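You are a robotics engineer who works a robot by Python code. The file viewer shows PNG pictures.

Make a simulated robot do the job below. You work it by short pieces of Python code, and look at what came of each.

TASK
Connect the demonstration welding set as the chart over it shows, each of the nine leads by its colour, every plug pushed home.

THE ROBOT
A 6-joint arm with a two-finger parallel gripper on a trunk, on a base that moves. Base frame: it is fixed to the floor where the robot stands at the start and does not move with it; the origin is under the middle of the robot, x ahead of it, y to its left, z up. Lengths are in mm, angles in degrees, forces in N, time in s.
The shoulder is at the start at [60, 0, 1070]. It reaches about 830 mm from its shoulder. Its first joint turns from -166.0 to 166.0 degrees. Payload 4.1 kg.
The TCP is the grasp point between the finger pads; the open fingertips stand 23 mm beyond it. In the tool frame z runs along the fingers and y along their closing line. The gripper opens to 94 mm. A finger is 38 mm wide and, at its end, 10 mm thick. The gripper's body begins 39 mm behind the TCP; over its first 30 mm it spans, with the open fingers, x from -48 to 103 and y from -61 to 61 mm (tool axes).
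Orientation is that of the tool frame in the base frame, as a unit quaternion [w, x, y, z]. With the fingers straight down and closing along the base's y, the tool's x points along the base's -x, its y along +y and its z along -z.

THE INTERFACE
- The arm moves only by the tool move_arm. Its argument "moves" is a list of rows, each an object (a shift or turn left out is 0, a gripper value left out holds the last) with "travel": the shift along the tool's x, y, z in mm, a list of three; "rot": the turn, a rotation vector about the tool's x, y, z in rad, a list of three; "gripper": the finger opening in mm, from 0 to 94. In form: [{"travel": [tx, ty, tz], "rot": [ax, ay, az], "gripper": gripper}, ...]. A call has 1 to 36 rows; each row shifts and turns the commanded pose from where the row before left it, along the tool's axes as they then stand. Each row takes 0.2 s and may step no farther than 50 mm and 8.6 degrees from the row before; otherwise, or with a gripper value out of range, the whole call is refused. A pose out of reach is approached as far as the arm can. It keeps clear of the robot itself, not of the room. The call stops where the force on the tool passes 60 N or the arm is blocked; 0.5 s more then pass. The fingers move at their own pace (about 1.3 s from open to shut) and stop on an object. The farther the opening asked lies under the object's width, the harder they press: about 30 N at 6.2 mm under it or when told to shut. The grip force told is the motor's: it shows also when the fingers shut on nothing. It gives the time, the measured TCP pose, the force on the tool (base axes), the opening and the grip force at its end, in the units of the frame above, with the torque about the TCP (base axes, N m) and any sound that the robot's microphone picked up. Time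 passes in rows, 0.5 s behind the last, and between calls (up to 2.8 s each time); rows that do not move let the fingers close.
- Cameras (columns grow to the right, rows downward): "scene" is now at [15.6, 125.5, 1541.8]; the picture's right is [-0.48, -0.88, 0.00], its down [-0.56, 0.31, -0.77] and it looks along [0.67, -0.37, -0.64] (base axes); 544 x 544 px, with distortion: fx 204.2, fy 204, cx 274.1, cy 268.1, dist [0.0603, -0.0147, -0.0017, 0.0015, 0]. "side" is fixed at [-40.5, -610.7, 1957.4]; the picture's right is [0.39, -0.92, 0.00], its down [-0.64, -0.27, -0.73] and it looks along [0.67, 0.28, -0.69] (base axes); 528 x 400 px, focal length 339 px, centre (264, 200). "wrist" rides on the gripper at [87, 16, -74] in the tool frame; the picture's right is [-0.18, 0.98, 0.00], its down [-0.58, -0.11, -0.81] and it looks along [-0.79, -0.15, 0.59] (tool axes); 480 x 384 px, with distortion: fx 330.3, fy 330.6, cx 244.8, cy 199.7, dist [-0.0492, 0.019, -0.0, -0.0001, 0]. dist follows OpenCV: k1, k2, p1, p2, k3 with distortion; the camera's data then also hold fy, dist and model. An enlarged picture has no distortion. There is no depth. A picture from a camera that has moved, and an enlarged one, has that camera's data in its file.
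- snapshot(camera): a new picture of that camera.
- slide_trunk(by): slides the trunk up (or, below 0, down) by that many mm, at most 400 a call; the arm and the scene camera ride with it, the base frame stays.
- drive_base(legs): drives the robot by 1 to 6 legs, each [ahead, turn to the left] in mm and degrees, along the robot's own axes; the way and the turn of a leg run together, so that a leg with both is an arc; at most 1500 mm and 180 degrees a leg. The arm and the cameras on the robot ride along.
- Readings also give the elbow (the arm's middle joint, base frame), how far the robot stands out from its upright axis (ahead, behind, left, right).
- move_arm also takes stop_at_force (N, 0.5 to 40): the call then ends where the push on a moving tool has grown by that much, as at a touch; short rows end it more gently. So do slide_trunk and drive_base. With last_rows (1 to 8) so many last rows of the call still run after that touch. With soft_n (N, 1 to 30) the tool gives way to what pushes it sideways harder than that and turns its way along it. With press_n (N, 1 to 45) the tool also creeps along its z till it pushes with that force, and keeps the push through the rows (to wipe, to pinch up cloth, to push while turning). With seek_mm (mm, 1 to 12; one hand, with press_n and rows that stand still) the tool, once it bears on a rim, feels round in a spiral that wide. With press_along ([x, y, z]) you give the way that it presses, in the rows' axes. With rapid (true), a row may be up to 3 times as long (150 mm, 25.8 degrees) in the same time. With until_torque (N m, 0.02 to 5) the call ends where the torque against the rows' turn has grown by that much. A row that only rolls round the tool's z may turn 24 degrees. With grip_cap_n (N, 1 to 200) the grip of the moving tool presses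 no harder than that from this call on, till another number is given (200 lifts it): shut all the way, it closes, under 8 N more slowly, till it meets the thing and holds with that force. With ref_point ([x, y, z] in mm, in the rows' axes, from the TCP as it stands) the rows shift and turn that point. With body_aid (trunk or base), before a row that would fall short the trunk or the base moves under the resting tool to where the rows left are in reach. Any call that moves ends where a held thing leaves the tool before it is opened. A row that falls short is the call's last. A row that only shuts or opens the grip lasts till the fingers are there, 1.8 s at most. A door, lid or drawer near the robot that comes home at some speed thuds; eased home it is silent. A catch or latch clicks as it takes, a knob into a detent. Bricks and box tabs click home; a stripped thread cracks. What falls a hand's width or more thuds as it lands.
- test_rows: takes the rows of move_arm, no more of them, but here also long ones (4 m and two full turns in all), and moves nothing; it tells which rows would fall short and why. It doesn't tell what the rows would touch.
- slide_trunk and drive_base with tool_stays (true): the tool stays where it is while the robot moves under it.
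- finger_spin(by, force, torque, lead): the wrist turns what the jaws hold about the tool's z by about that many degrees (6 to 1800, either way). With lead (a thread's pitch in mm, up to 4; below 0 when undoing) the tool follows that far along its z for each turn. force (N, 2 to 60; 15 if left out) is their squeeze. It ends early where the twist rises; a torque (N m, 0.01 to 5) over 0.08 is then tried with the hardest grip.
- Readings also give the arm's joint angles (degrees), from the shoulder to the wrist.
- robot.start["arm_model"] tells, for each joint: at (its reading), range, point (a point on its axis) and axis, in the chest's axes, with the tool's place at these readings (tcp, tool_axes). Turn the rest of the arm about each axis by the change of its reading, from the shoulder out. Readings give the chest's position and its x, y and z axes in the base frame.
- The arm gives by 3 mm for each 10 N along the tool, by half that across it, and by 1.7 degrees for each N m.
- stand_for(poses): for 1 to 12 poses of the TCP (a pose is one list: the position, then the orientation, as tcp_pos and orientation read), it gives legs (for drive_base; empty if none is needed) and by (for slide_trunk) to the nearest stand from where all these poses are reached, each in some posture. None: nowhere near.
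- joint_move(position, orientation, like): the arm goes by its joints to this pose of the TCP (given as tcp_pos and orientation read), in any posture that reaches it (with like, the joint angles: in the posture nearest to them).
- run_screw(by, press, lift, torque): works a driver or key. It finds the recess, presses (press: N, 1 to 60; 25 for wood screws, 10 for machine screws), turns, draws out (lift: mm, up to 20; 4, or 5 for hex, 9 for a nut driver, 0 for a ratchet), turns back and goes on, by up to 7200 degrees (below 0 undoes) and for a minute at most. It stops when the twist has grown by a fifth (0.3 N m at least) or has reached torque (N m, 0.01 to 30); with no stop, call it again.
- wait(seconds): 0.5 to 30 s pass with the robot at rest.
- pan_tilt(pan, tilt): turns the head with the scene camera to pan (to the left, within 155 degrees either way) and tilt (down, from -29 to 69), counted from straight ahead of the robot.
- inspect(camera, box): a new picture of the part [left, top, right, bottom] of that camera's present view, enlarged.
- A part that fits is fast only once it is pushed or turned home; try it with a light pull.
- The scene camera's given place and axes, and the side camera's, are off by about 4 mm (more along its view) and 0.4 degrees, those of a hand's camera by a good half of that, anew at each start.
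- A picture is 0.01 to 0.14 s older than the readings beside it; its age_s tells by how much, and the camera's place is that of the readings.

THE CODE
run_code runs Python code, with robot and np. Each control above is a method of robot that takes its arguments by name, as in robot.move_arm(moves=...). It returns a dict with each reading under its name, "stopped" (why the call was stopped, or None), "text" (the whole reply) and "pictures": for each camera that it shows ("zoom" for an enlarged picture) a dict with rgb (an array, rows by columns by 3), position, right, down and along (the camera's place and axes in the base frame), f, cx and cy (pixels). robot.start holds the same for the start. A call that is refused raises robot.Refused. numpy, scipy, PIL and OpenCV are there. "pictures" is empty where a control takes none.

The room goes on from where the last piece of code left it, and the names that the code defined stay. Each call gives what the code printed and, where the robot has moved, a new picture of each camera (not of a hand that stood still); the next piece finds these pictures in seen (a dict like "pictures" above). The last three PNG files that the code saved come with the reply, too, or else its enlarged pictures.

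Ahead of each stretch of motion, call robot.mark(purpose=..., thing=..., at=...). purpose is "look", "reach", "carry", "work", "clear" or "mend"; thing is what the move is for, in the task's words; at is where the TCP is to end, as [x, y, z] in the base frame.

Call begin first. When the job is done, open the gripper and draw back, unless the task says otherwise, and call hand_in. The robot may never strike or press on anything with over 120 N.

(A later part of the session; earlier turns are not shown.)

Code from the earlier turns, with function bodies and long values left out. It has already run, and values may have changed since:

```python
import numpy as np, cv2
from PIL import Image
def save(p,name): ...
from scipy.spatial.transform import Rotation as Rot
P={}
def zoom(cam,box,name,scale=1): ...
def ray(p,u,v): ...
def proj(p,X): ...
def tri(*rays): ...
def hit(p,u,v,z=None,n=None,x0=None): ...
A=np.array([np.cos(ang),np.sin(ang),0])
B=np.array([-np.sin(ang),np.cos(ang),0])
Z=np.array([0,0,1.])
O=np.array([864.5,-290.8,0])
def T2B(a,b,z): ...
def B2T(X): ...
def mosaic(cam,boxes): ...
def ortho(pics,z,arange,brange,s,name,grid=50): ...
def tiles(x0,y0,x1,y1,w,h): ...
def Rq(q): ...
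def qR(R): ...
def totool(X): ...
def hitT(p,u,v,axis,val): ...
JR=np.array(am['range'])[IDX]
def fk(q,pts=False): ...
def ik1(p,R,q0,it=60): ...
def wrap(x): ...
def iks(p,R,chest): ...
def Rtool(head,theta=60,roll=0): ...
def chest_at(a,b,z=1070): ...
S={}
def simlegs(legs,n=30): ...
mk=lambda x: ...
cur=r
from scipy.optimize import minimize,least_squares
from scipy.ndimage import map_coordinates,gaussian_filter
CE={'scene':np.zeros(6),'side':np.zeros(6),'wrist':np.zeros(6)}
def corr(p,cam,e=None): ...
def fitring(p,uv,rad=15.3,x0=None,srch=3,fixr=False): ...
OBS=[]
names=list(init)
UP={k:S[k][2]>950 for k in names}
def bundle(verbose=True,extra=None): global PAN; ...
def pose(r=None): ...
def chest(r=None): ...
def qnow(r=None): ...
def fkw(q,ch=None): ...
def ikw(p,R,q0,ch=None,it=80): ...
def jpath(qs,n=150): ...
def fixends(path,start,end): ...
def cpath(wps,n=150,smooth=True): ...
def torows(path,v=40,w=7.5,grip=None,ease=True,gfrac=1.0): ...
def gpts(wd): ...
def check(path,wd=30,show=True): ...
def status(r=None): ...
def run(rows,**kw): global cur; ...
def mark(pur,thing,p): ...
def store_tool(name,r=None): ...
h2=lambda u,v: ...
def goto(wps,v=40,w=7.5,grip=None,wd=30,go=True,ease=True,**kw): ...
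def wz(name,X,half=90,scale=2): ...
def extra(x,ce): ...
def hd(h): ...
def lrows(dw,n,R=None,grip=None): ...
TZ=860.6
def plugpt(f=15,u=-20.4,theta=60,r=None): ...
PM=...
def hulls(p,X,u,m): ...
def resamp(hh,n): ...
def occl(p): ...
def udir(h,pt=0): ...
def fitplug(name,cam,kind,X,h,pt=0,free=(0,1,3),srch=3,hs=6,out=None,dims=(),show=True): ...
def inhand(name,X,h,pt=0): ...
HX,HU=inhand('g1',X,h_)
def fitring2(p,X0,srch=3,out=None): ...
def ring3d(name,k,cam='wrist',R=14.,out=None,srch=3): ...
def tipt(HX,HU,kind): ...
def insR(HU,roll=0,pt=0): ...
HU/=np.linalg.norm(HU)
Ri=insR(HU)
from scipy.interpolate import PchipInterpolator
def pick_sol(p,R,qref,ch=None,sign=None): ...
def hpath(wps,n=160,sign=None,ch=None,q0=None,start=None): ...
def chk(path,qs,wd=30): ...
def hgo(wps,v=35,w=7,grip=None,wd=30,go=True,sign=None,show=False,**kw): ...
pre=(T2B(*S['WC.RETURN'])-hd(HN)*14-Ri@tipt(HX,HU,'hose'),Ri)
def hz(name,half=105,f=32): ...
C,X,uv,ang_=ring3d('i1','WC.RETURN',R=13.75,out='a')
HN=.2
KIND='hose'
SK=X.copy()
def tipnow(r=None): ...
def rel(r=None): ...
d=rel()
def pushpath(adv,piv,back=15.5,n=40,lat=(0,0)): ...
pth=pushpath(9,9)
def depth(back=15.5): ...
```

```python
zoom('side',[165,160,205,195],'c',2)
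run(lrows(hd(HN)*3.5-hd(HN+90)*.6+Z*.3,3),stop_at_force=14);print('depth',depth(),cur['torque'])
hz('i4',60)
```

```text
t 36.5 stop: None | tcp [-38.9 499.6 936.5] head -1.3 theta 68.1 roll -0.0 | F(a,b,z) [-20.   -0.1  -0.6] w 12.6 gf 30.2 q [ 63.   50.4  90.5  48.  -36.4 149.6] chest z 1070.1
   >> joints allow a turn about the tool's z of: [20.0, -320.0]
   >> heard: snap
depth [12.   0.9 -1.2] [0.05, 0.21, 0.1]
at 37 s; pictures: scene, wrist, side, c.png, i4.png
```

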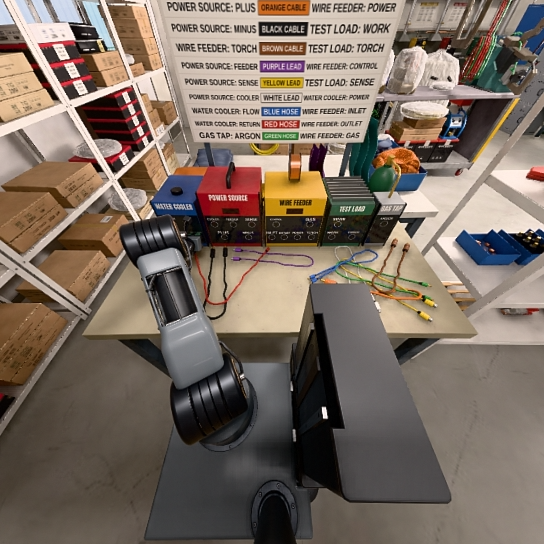

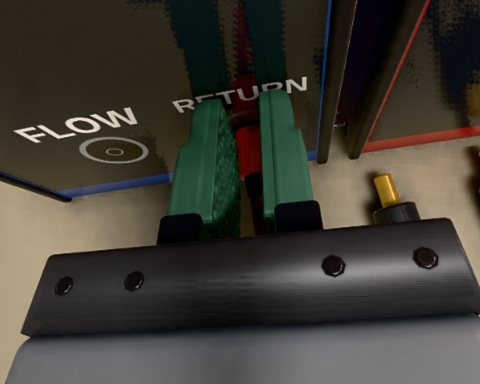

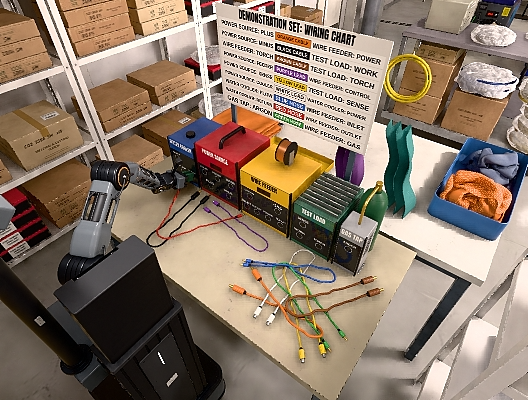

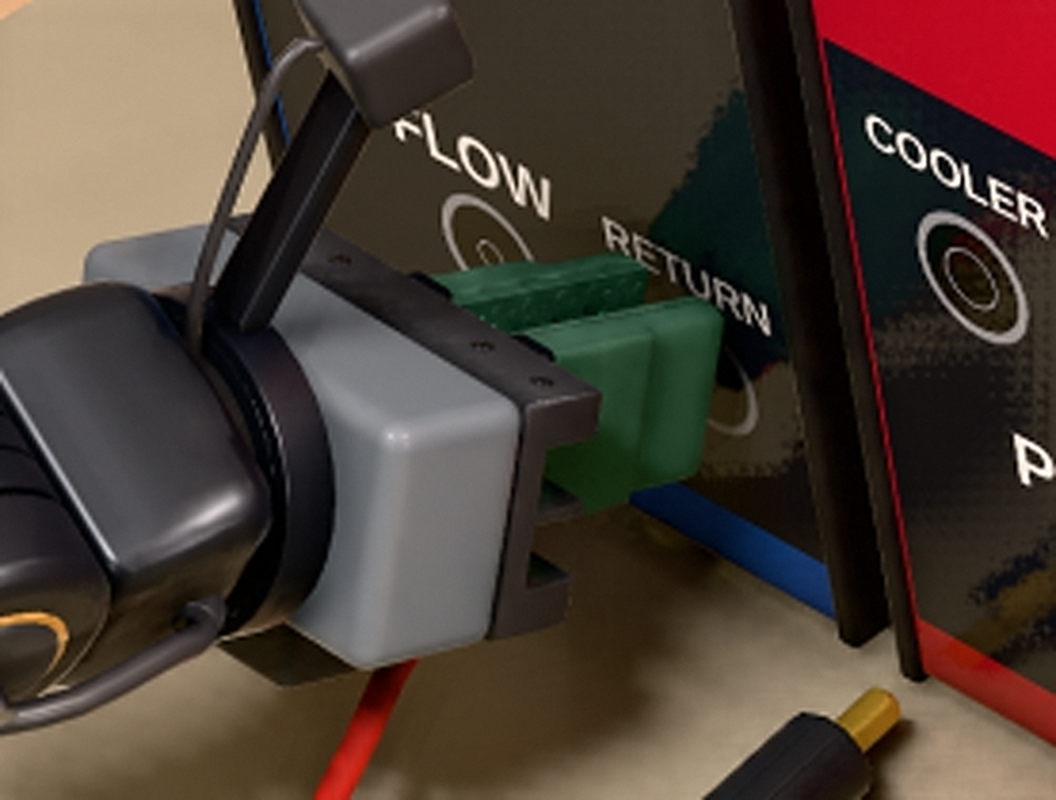

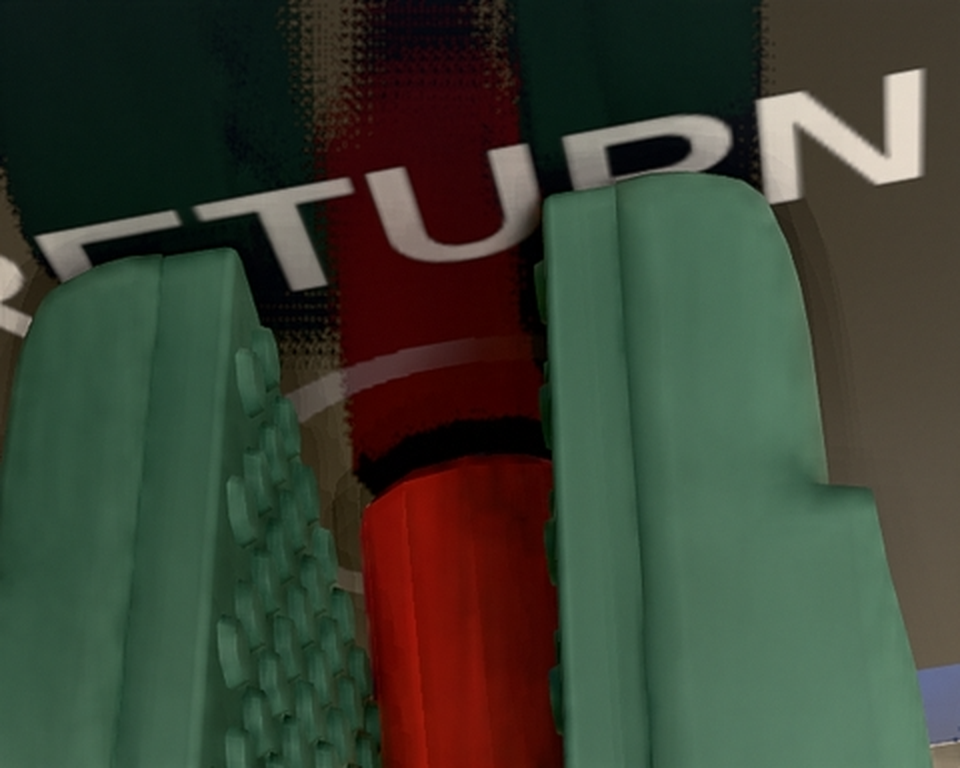

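```python
run(torows(pushpath(1,4),1.5,1.5,ease=False),stop_at_force=12);print('depth',depth(),cur['torque'])
hz('i5',60)
f=-np.dot(cur['ft_force'],hd(HN))
run(lrows(-hd(HN)*(f+5)*.27,3)+[{},{}]);print('depth',depth(),cur['torque'])
hz('i6',60)
```

```text
t 37.6 stop: None | tcp [-38.5 499.3 936. ] head -0.8 theta 71.9 roll -0.2 | F(a,b,z) [-15.6   0.8   0.9] w 12.6 gf 29.9 q [ 62.9  51.4  91.2  43.3 -40.9 153.8] chest z 1070.1
   >> joints allow a turn about the tool's z of: [20.0, -320.0]
depth [13.7  0.6 -0.7] [0.11, 0.35, 0.1]
t 38.7 stop: None | tcp [-35.9 499.9 935.8] head -1.0 theta 72.3 roll -0.2 | F(a,b,z) [-5.   2.5 -0.8] w 12.6 gf 30.2 q [ 62.8  51.4  91.5  42.8 -41.5 154.4] chest z 1068.9
   >> mean force: [-4.04, 2.57, -1.63]
   >> joints allow a turn about the tool's z of: [10.0, -320.0]
depth [16.4  1.2 -0.8] [0.1, 0.25, 0.12]
at 39 s; pictures: scene, wrist, side, i5.png, i6.png
```

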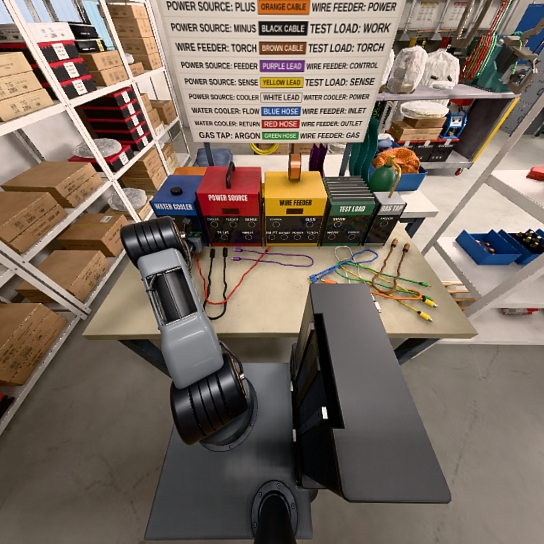

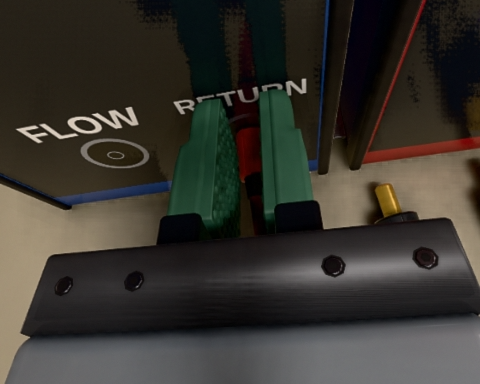

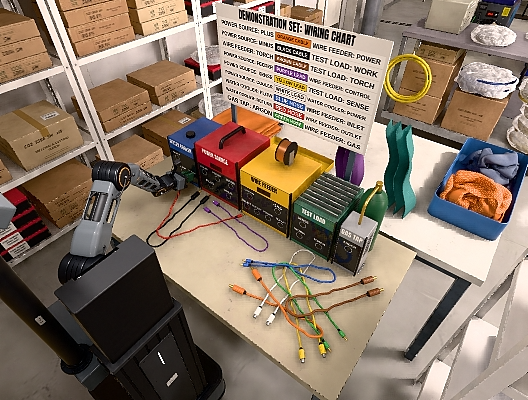

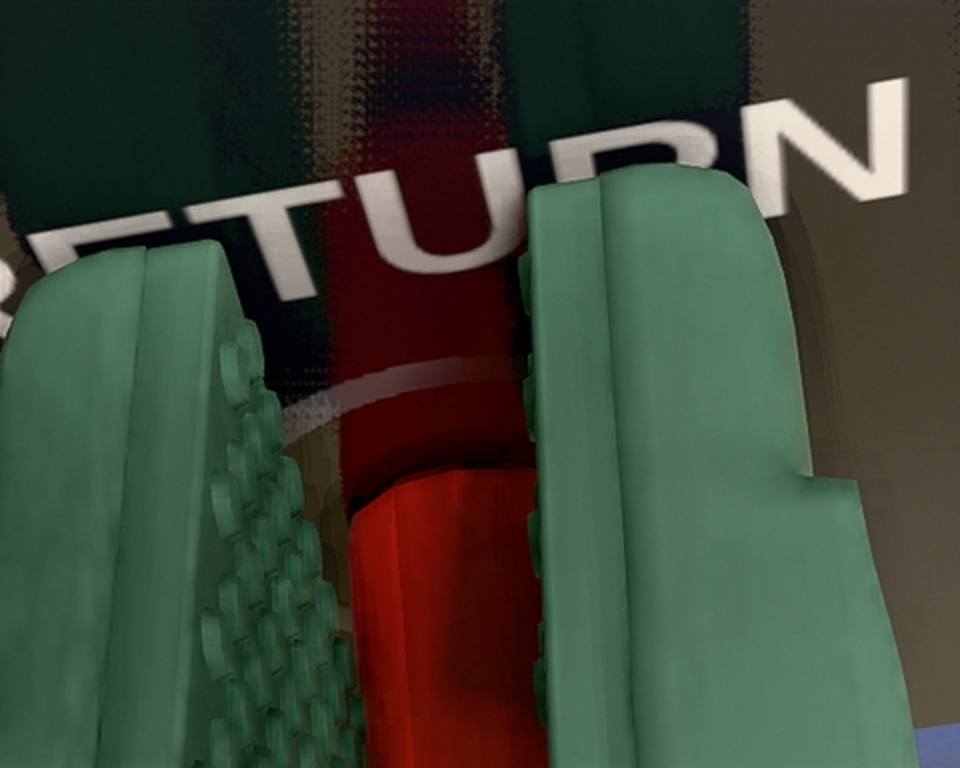

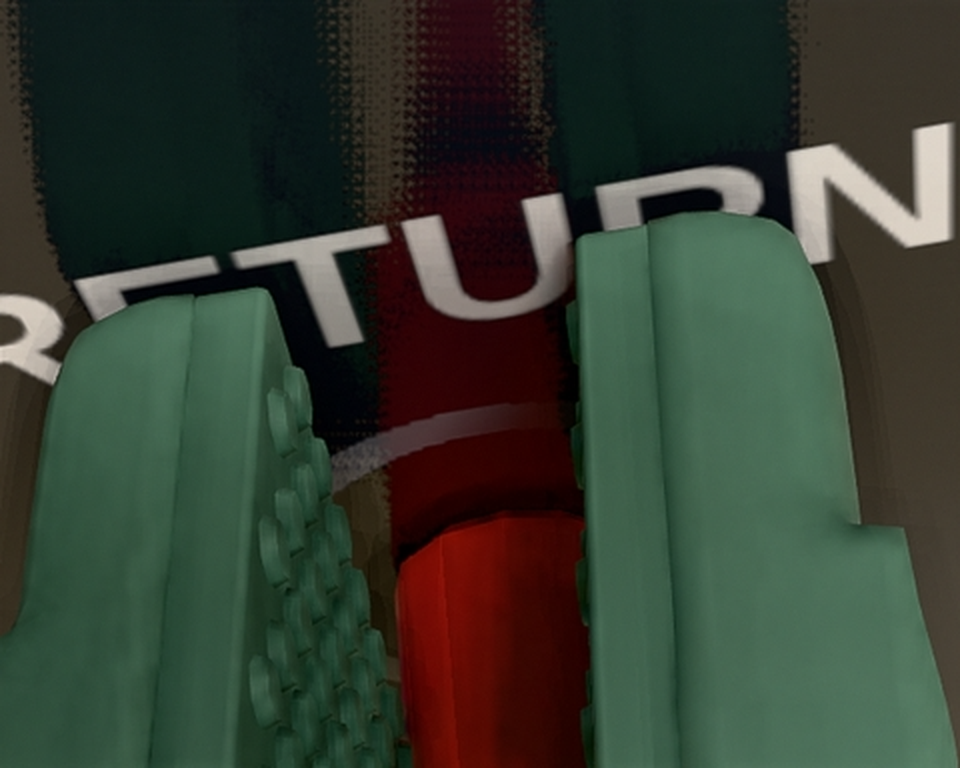

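```python
run(lrows(-hd(HN)*4-hd(HN+90)*-.4,2)+[{},{}]);print('depth',depth(),cur['torque'],cur['robot x, y, heading'],cur['chest position'])
hz('i7',60)
zoom('side',[140,170,280,275],'c',2)
```

```text
t 39.6 stop: None | tcp [-35.9 500.  935.9] head -0.9 theta 72.6 roll -0.1 | F(a,b,z) [ 4.6  2.4 -3.2] w 12.6 gf 30.0 q [ 62.7  51.3  91.7  42.9 -41.9 154.5] chest z 1070.1
   >> mean force: [4.62, 1.74, -2.31]
   >> joints allow a turn about the tool's z of: [10.0, -320.0]
depth [16.5  1.3 -0.7] [0.03, 0.09, 0.14] [292.7, 82.2, 75.0] [294.6, 83.9, 1070.1]
at 40 s; pictures: scene, wrist, side, i7.png, c.png
```

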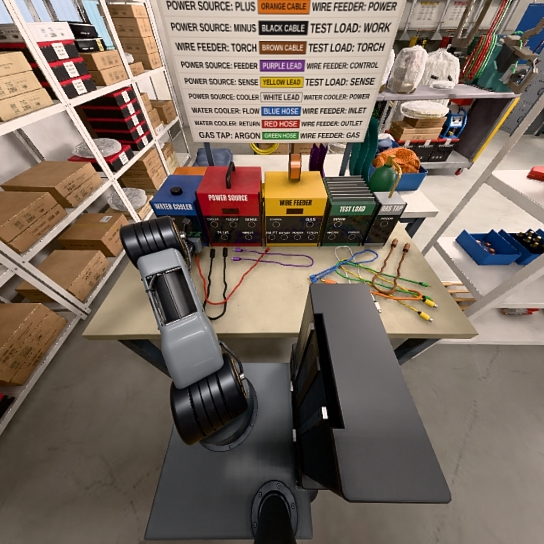

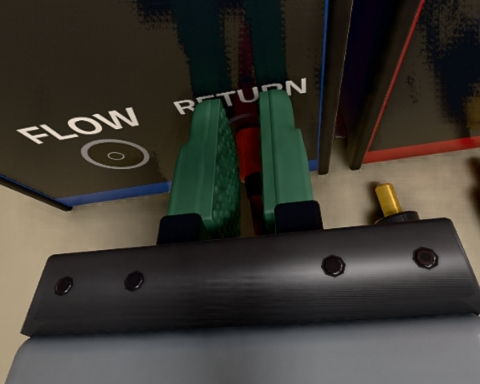

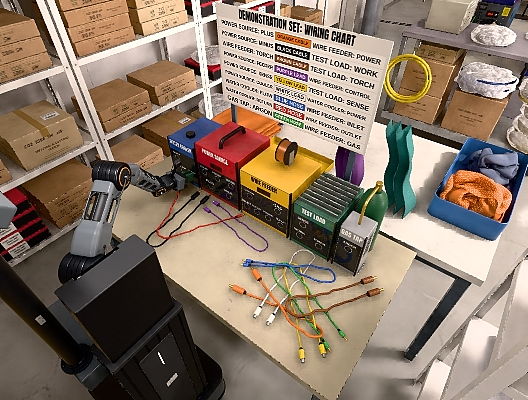

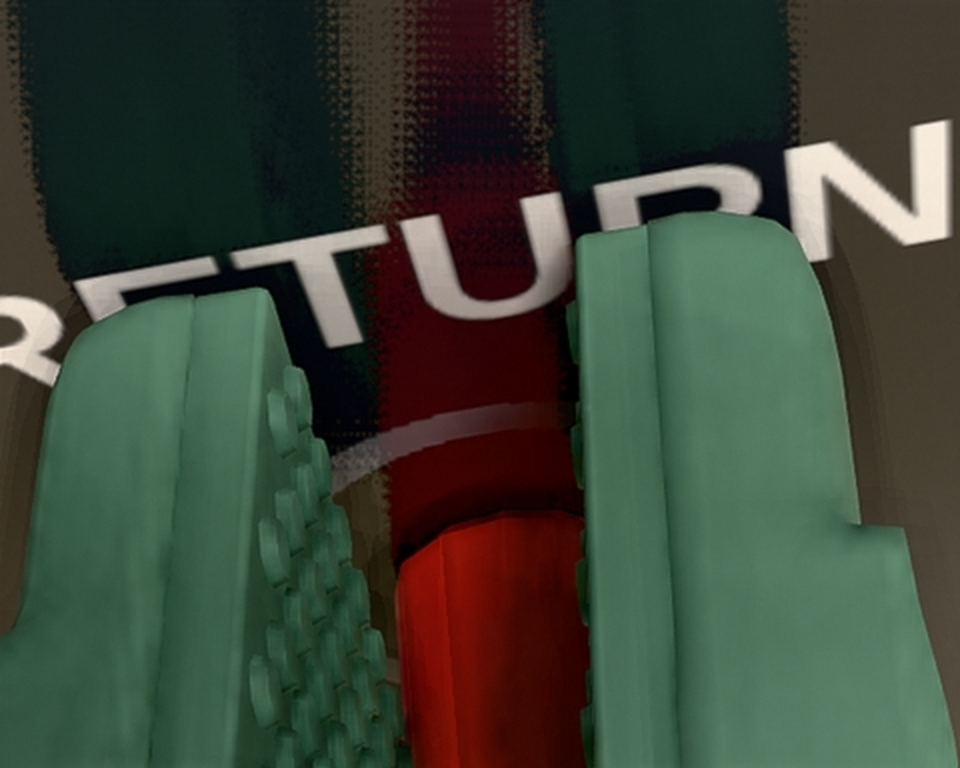

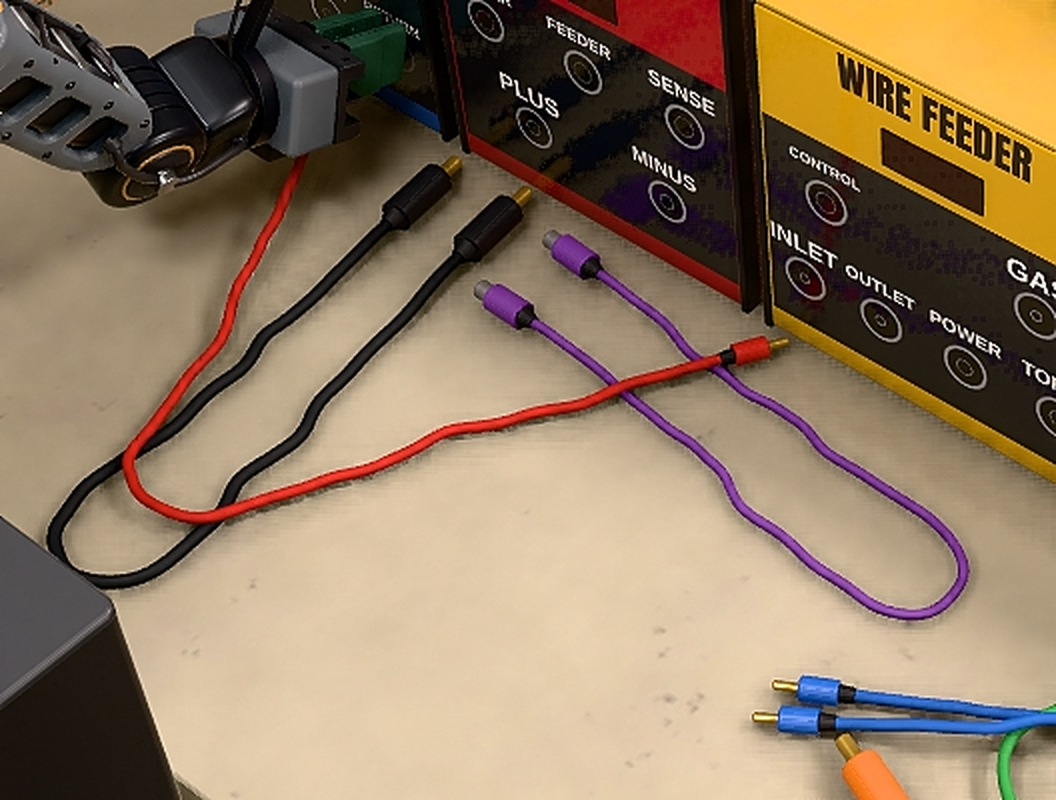

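```python
OBS.append(('i1','wrist','WC.RETURN',uv));OBS.append(('w3b','wrist','WF.INLET',ring3d('w3b','WF.INLET',R=13.75)[2]))
RNG=[(nm,k,ring3d(nm,k,R=13.75)[3]) for nm,k in(('w1b','PS.MINUS'),('w2b','WF.INLET'),('w3b','WF.INLET'),('i1','WC.RETURN'))]
extra0=extra
def extra(x,ce):
    out=list(extra0(x,ce))
    for nm,k,an in RNG:
        b=x[4+names.index(k)];X=T2B(x[0]+x[1]*b/1000,b,x[2]+(x[3] if UP[k] else 0))
        out.append((np.linalg.norm(X-corr(P[nm],'wrist',ce['wrist'])['position'])-13.75/an)/1.2)
    out.append((x[3]-70)/.1);return out
CEw=CE['wrist'].copy();bundle(extra=extra);print({k:np.round(v,1).tolist() for k,v in S.items()})
def zat(cam,X,name,half=44,scale=2):
    s=robot.snapshot(camera=cam)['pictures'][cam];u,v=proj(corr(s,cam),X);Hh,Ww=s['rgb'].shape[:2];hw=half;hh=half*Hh/Ww
    u=np.clip(u,hw,Ww-hw);v=np.clip(v,hh,Hh-hh);return zoom(cam,[u-hw,v-hh,u+hw,v+hh],name,scale)
def tmap(name='a',ar=(-450,30),br=(-520,680),s=1.1,z=None,cam='side'):
    ms=[corr(p,cam) for p in mosaic(cam,tiles(110,150,420,400,106,80) if cam=='side' else tiles(130,215,480,345,100,100))]
    return ortho(ms,z or TZ+7,ar,br,s,name,50)
_=tmap()
_=ortho([corr(zat('side',T2B(-40,170,868),'t1'),'side')],TZ+7,(-110,10),(110,240),7,'b',10)
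_=ortho([corr(zat('scene',T2B(-40,170,868),'t2',45),'scene')],TZ+7,(-110,10),(110,240),7,'c',10)
import os
for f_ in('t1','t2'): os.remove(f_+'.png')
```

```text
w3b WF.INLET on plane [ -7.5 163.5 918.8] r 13.54 hw 1.20 score 83 by size [ -6.8 163.7 917.4]
w1b PS.MINUS on plane [ -8.5 269.6 918.6] r 13.72 hw 1.00 score 51 by size [ -8.2 269.8 918.2]
w2b WF.INLET on plane [ -7.5 163.  919.2] r 13.61 hw 1.23 score 70 by size [ -7.  163.3 917.9]
w3b WF.INLET on plane [ -7.5 163.5 918.8] r 13.54 hw 1.20 score 83 by size [ -6.8 163.7 917.4]
i1 WC.RETURN on plane [-10.6 498.6 923.7] r 13.27 hw 1.23 score 79 by size [ -8.  499.2 919. ]
panel [-6.41, -3.98, 918.89, 69.98] sig [0.6 1.6 0.8 0.1 0.7] rms 0.3860388467292008
{'scene': [-2.24, -0.2, 6.57, -0.5, 0.32, 0.13], 'side': [-1.15, -0.19, 3.89, -0.03, -0.11, 0.03], 'wrist': [-1.19, 0.48, -3.87, 0.17, -0.16, -0.05]}
{'WC.POWER': [-8.8, 588.9, 988.9], 'WC.FLOW': [-8.7, 564.2, 918.9], 'WC.RETURN': [-8.4, 499.1, 918.9], 'PS.COOLER': [-8.0, 409.0, 988.9], 'PS.FEEDER': [-7.7, 329.1, 988.9], 'PS.SENSE': [-7.4, 249.4, 988.9], 'PS.PLUS': [-7.9, 379.4, 918.9], 'PS.MINUS': [-7.5, 269.6, 918.9], 'WF.CONTROL': [-7.0, 144.7, 988.9], 'WF.INLET': [-7.1, 163.0, 918.9], 'WF.OUTLET': [-6.8, 107.1, 918.9], 'WF.POWER': [-6.6, 47.2, 918.9], 'WF.TORCH': [-6.3, -16.5, 918.9], 'WF.GAS': [-6.4, 0.2, 988.9], 'TL.SENSE': [-5.9, -119.3, 988.9], 'TL.WORK': [-6.0, -109.0, 918.9], 'TL.TORCH': [-5.6, -198.6, 918.9], 'GT.ARGON': [-5.2, -313.3, 988.9]}
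at 40 s; pictures: a.png, b.png, c.png
```

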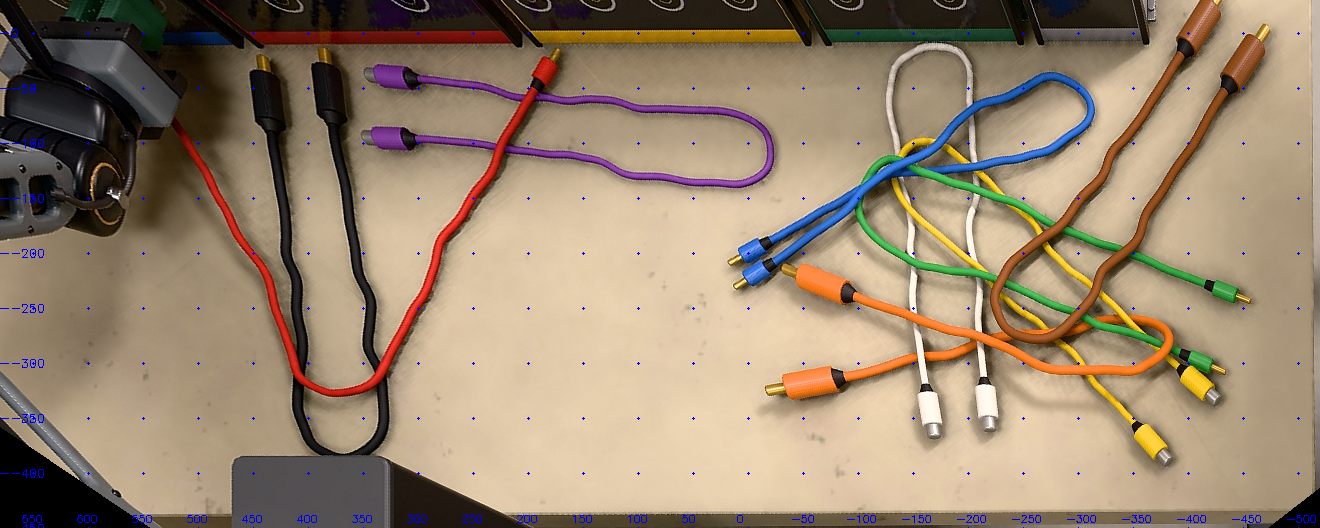

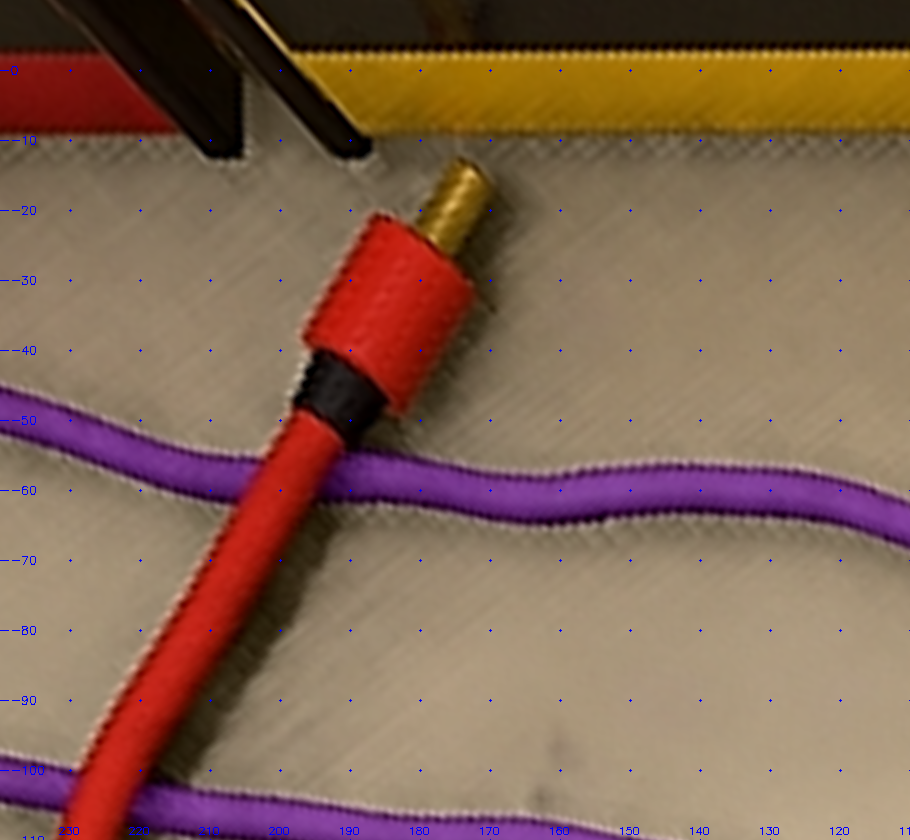

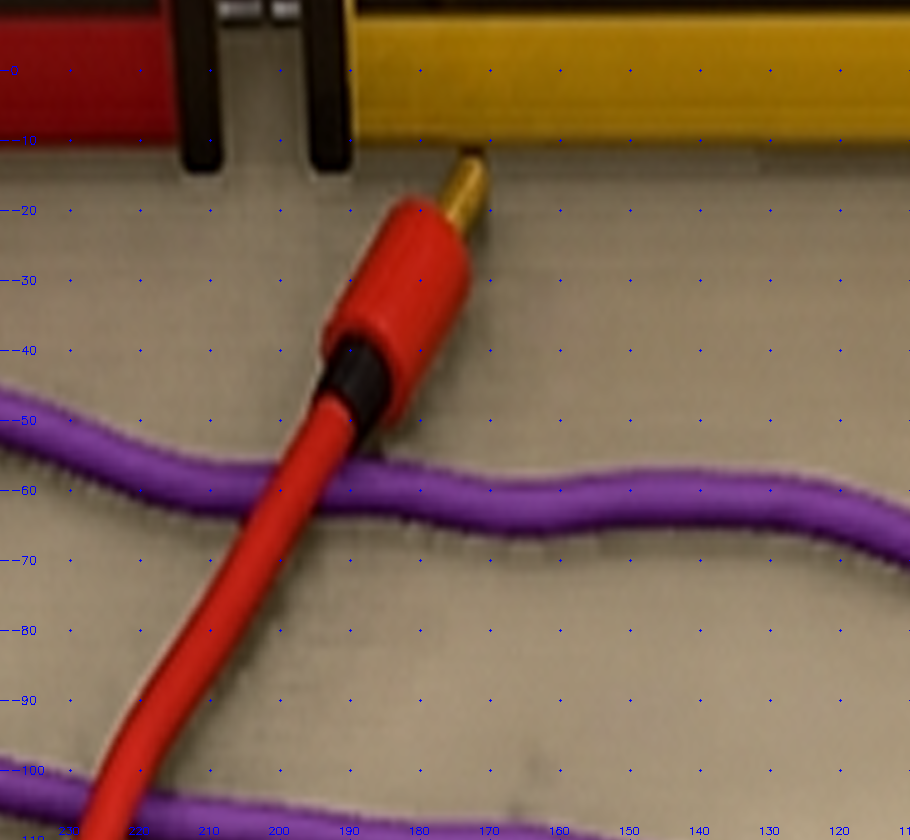

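```python
def release(op,thing,endp,endR,v=22):
    mark('clear',thing,endp);p,R=pose()
    path=cpath([(p,R),(p-hd(HN)*14+Z*20,R),(endp,endR)]);check(path,op,False)
    return run([{'gripper':float(op)}]+torows(path,v,5))
def drive(d,thing,pur='reach',**kw):
    global cur
    mark(pur,thing,pose()[0]+(0 if kw.get('tool_stays') else B*d));cur=robot.drive_base(legs=[[float(d),0]],**kw);status();print('base',B2T(cur['chest position']),cur['robot x, y, heading'])
release(22,'red hose, first plug',T2B(-85,490,1000),Rtool(-5,60))
drive(-270,'red hose, second plug')
H=-21;Xf=T2B(-26,179,TZ+7)
hv=(Xf-udir(-30)*15.5-hd(H)*8.3+Z*(20.5+40)-hd(H)*6,Rtool(H,56))
mark('reach','red hose, second plug',hv[0]);goto([hv],v=22,w=5,wd=22)
wz('k1',Xf-hd(H)*8,85);X,h_,pt_=fitplug('k1','wrist','hose',Xf,-30,-3)
```

```text
t 42.8 stop: None | tcp [ -88.5  489.5 1000.1] head -5.1 theta 60.1 roll 0.2 | F(a,b,z) [ 0.2  0.3 -0.7] w 21.5 gf 0.2 q [ 60.8  34.6 101.6  70.7 -31.2 131.4] chest z 1070.1
   >> joints allow a turn about the tool's z of: [40.0, -300.0]
t 44.7 stop: None | tcp [ -87.5  217.4 1000.6] head -5.0 theta 60.1 roll 0.2 | F(a,b,z) [-1.   0.2 -0.4] w 21.5 gf 0.0 q [ 60.8  34.6 101.5  70.8 -31.2 131.3] chest z 1069.9
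base [-647.1  -58.9 1069.9] [227.3, -179.5, 75.2]
panel gap fingers/body, table gap fingers/body [11.1 40.1 38.9 56.8] limit margin 41.0 ikerr 0.0000 
 q min [ 60.9  34.6  87.3  71.  -38.7 123.9] max [ 62.3  49.2 101.4  89.2 -31.1 131. ] end [ 62.3  49.2  87.3  89.2 -38.7 123.9] max dq 0.2
t 46.3 stop: None | tcp [-52.9 193.  928. ] head -21.1 theta 56.0 roll -0.0 | F(a,b,z) [0.1 0.3 1.2] w 21.5 gf 0.1 q [ 62.2  49.3  87.2  89.3 -38.8 123.8] chest z 1069.9
   >> joints allow a turn about the tool's z of: [40.0, -290.0]
k1 barrel front [-24.8 177.6 867.6] head -27.0 pitch -3.0 score 3.80 {}
at 46 s; pictures: scene, wrist, side, k1.png
```

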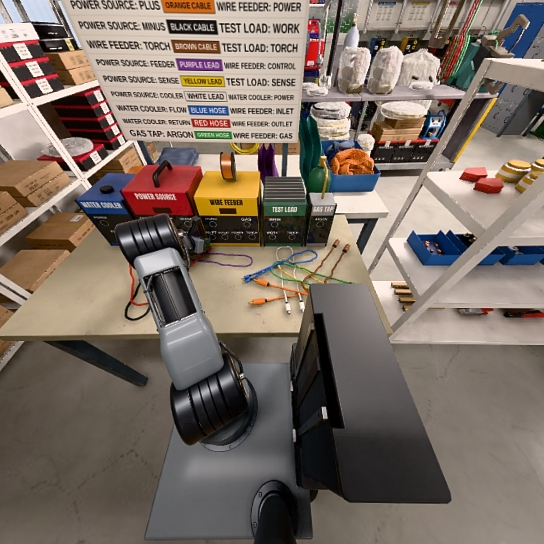

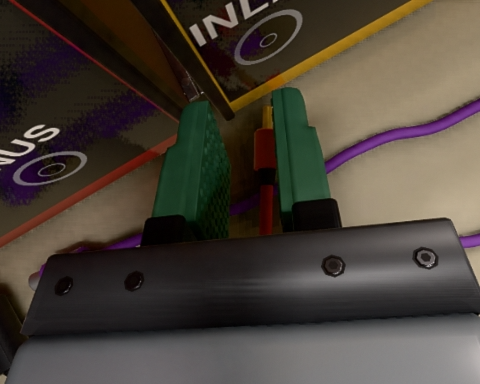

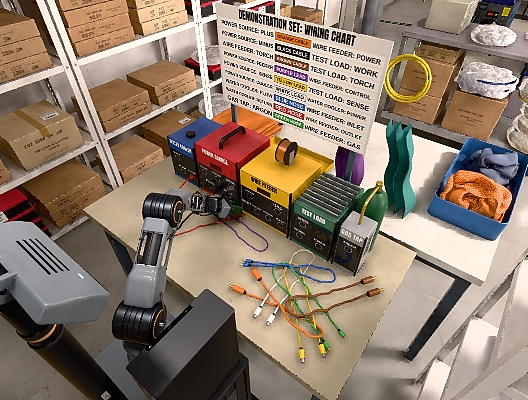

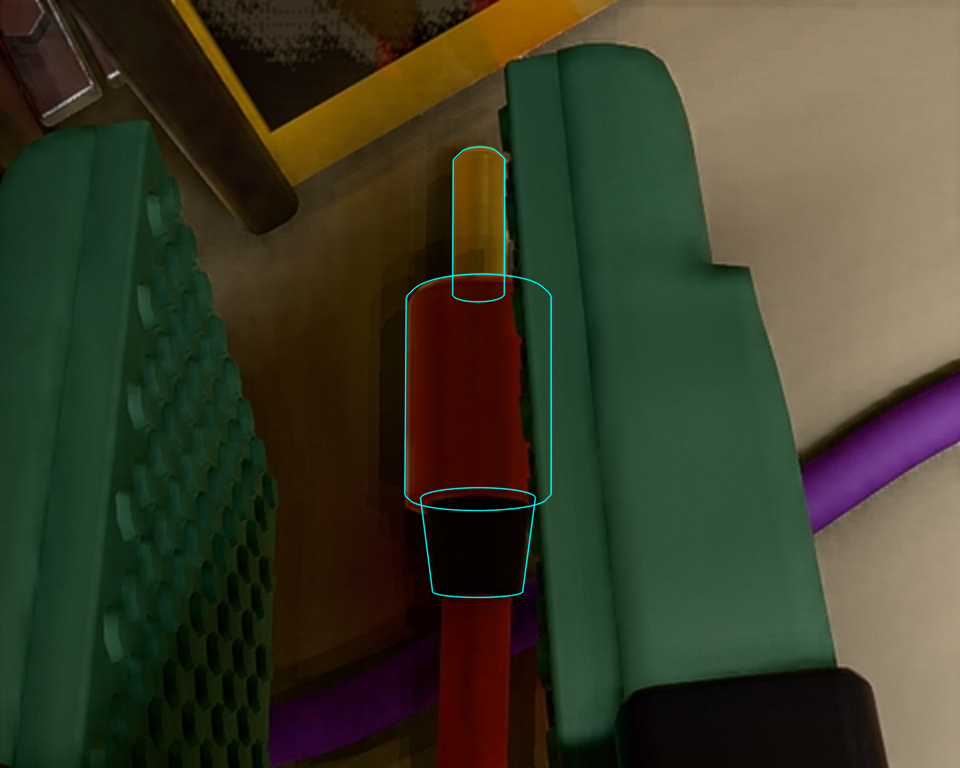

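```python
def grasp_pose(X,hp,H,theta,back,lat=0,clear=0):
    t=np.radians(theta);g=X-hd(hp)*back-hd(H)*(23*np.sin(t)-18.5*np.cos(t))+hd(H+90)*lat
    g[2]=TZ+23*np.cos(t)+18.3*np.sin(t)+clear;return g,Rtool(H,theta)
def descend(g,R,thing,op=None,touch=True):
    mark('reach',thing,g)
    path=cpath([pose(),(g+Z*22,R),(g+Z*(3.5 if touch else 0),R)])
    if touch:
        run(torows(path,14,4,op));return run(lrows(-Z*6,5),stop_at_force=2.5)
    return run(torows(path,14,4,op))
g,Rg=grasp_pose(X,h_,-18,56,15.3,-1);print(B2T(g))
descend(g,Rg,'red hose, second plug',op=18.4)
wz('k2',X-hd(H)*8,80);X,h_,pt_=fitplug('k2','wrist','hose',X,h_,-3)
p,R=pose();print('front ahead of tcp',(X-p)@hd(-18),'lat',(X-hd(h_)*15-p)@hd(72))
```

```text
[-47.1 186.3 888.6]
t 47.7 stop: None | tcp [-46.9 186.5 891. ] head -17.8 theta 56.0 roll -0.0 | F(a,b,z) [-0.7  0.4  0.3] w 18.4 gf 0.0 q [ 63.7  53.3  87.1  80.4 -36.1 130.6] chest z 1069.9
   >> joints allow a turn about the tool's z of: [40.0, -300.0]
t 49.2 stop: stopped in row 5: the force on the tool changed by as much as was asked; the commanded pose now lies on the row's line, as far along as the tool got | tcp [-47.5 187.2 888.8] head -17.8 theta 56.0 roll -0.0 | F(a,b,z) [-0.3 -0.4  1. ] w 18.4 gf 0.0 q [ 63.7  53.7  86.9  80.  -36.2 131.1] chest z 1069.9
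   >> joints allow a turn about the tool's z of: [40.0, -300.0]
   >> stopped in row 5: the force on the tool changed by as much as was asked; the commanded pose now lies on the row's line, as far along as the tool got
k2 barrel front [-25.1 177.9 867.6] head -28.0 pitch -3.0 score 4.97 {}
front ahead of tcp 24.161458274531512 lat 0.6802821492099831
at 49 s; pictures: scene, wrist, side, k2.png
```

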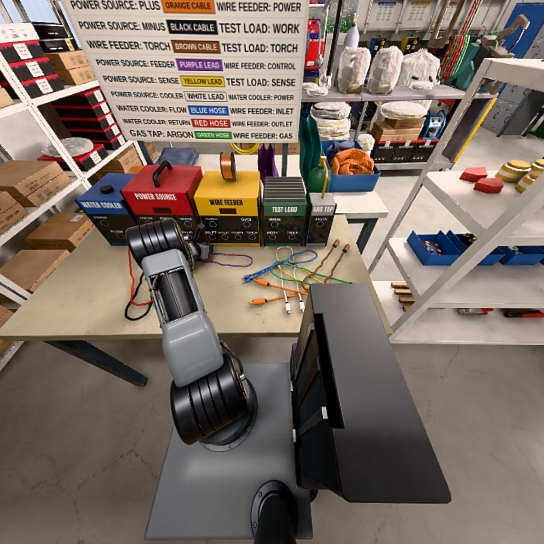

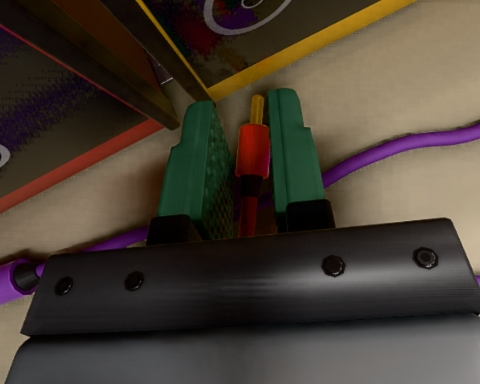

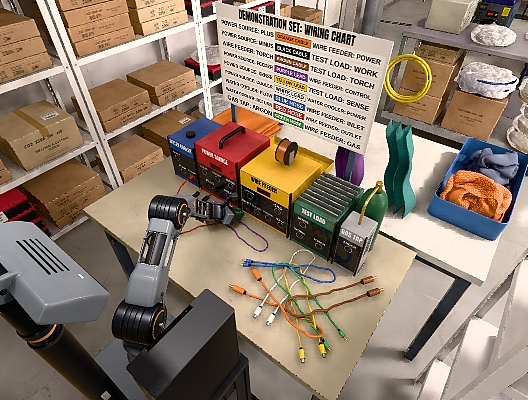

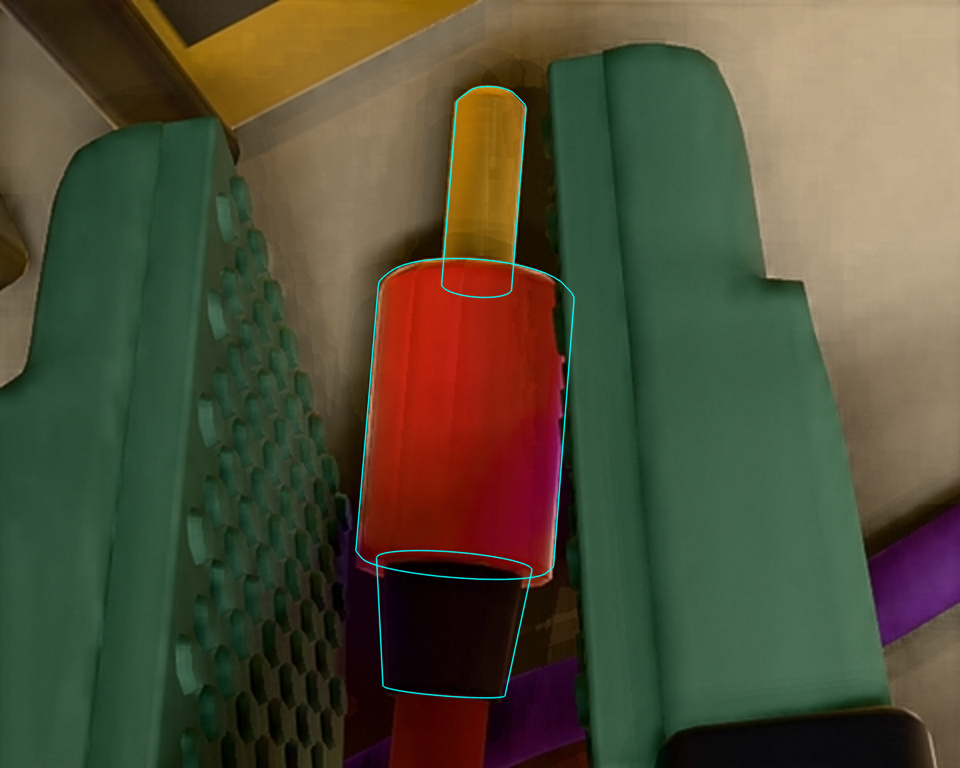

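```python
def plugcost(name,cam,kind,sigmm):
    p=corr(P[name],cam);lab=cv2.cvtColor(np.ascontiguousarray(p['rgb']),cv2.COLOR_RGB2LAB).astype(float)*[.6,1,1];oc=occl(p).astype(float)
    def make(X):
        mmpx=np.linalg.norm(X-p['position'])/p['f'];sig=max(.8,sigmm/mmpx)
        gx=gaussian_filter(lab,(sig,sig,0),order=(0,1,0))*sig;gy=gaussian_filter(lab,(sig,sig,0),order=(1,0,0))*sig
        def cost(X,u,m):
            hs_=hulls(p,X,u,m);tot=0
            for j,n in((0,50),(1,100),(2,40)):
                q,nr,ds=resamp(hs_[j],n);co=[q[:,1],q[:,0]]
                gg=np.stack([map_coordinates(gx[...,c],co,order=1)*nr[:,0]+map_coordinates(gy[...,c],co,order=1)*nr[:,1] for c in range(3)],1)
                wv=1-map_coordinates(oc,co,order=1,cval=1)
                wv=wv*np.array([cv2.pointPolygonTest(hs_[1 if j!=1 else 2],(float(a),float(b)),True)<-.5 for a,b in q])
                tot+=(np.sqrt(np.linalg.norm(gg,axis=1)+.3)*wv).sum()/(wv.sum()+8)*(.5,1,.2)[j]
            return -tot
        return cost
    return make,p
def fitm(pics,kind,X,h,pt=0,free=(0,1,3),srch=0,hs=6,dims=(),ontable=False,shift=True,save=True,quiet=False):
    # pics[0] is the reference; others may shift a little (pose noise)
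    m=dict(PM[kind]);nd=len(dims);ns=(len(pics)-1) if shift else 0
    def unpack(x):
        mm=dict(m)
        for i,k in enumerate(dims): mm[k]=m[k]+x[5+i]
        Xn=X+x[0]*hd(h)+x[1]*hd(h+90)+x[2]*Z;p_=pt+x[4]*3
        if ontable: Xn[2]=TZ+mm['r']+max(0,np.sin(np.radians(p_))*mm['L'])
        return Xn,udir(h+x[3]*3,p_),mm
    x=np.zeros(5+nd+2*ns);fr=list(free)+list(range(5,len(x)))
    for sg,st in((.7,.8),(.2,.25)):
        mk_=[plugcost(n_,c_,kind,sg) for n_,c_ in pics];cs=[a(X) for a,_ in mk_];ps=[b for _,b in mk_]
        def off(x,i): return 0 if i==0 or not ns else x[5+nd+2*i-2]*ps[i]['right']+x[5+nd+2*i-1]*ps[i]['down']
        def cst(x):
            Xn,u,mm=unpack(x);return sum(c(Xn+off(x,i),u,mm) for i,c in enumerate(cs))+.02*np.sum(x[5+nd:]**2)
        if srch and sg>.5: x=min((np.r_[i,j,0,k/3,0,x[5:]] for i in np.arange(-srch,srch+.1,1.5) for j in np.arange(-srch,srch+.1,1.5) for k in((-hs,0,hs) if hs else(0,))),key=cst)
        for rep in range(2):
            def f(y): xx=x.copy();xx[fr]=y;return cst(xx)
            s=minimize(f,x[fr],method='Nelder-Mead',options=dict(initial_simplex=x[fr]+np.vstack([np.zeros(len(fr)),np.eye(len(fr))*st]),xatol=.02,fatol=1e-3,maxfev=700,adaptive=True));x[fr]=s.x
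    Xn,u,mm=unpack(x);ims=[]
    for i,p in enumerate(ps):
        hs_=hulls(p,Xn+off(x,i),u,mm);al=np.vstack(hs_);c=(al.min(0)+al.max(0))/2;half=(al.max(0)-al.min(0)).max()*.85;k=560/(2*half)
        Mx=np.array([[k,0,280-k*c[0]],[0,k,280-k*c[1]]]);im=cv2.warpAffine(p['rgb'],Mx,(560,560),flags=cv2.INTER_CUBIC)
        for hh in hs_: cv2.polylines(im,[((hh*k+Mx[:,2])*16).astype(np.int32)],True,(0,255,255),1,cv2.LINE_AA,4)
        ims.append(im)
    for n_,_ in pics:
        if os.path.exists(n_+'.png'): os.remove(n_+'.png')
    if save: Image.fromarray(np.hstack(ims)).save('fit_'+pics[0][0]+'.png')
    if not quiet: print(pics[0][0],'barrel front',B2T(Xn),'head %.1f pitch %.1f score %.2f'%(h+x[3]*3,pt+x[4]*3,-s.fun),{k:round(float(mm[k]),2) for k in dims},x[5+nd:])
    return Xn,h+x[3]*3,pt+x[4]*3
PM['hose']['L']=20.3
X,h_,pt_=fitm([('k2','wrist'),('t1','side'),('t2','scene')],'hose',X,h_,-4,free=(0,1,2,3,4))
mark('carry','red hose, second plug to WIRE FEEDER: OUTLET',T2B(-60,107,940))
run(lrows(Z*.3-hd(-18)*1,1)+[{'gripper':0},{'gripper':0}])
wz('g1',plugpt(theta=56),80);X1,h1,pt1=fitm([('g1','wrist')],'hose',X+hd(72)*2,-19,pt_,srch=3,hs=3)
HX,HU=inhand('g1',X1,h1,pt1);print(np.round(HX,2).tolist(),np.round(HU,3).tolist(),'corner ahead of barrel',np.array([19,0,23])@HU-HX@HU)
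```

```text
k2 barrel front [-24.8 177.9 866.5] head -28.1 pitch -2.5 score 16.11 {} [-2.  -0.6 -0.8  0.4]
t 50.2 stop: None | tcp [-48.8 186.2 888.5] head -17.8 theta 56.0 roll -0.0 | F(a,b,z) [ 0.1 -0.1  0.5] w 12.3 gf 29.9 q [ 63.7  53.5  87.3  79.7 -36.1 131.4] chest z 1069.9
   >> mean force: [0.06, 0.4, 0.18]
   >> joints allow a turn about the tool's z of: [40.0, -300.0]
g1 barrel front [-24.8 177.8 866.5] head -19.1 pitch -2.5 score 5.01 {} []
[-3.97, 0.66, 33.36] [0.523, 0.023, 0.852] corner ahead of barrel 3.159255294221321
at 50 s; pictures: scene, wrist, side, fit_k2.png, fit_g1.png
```

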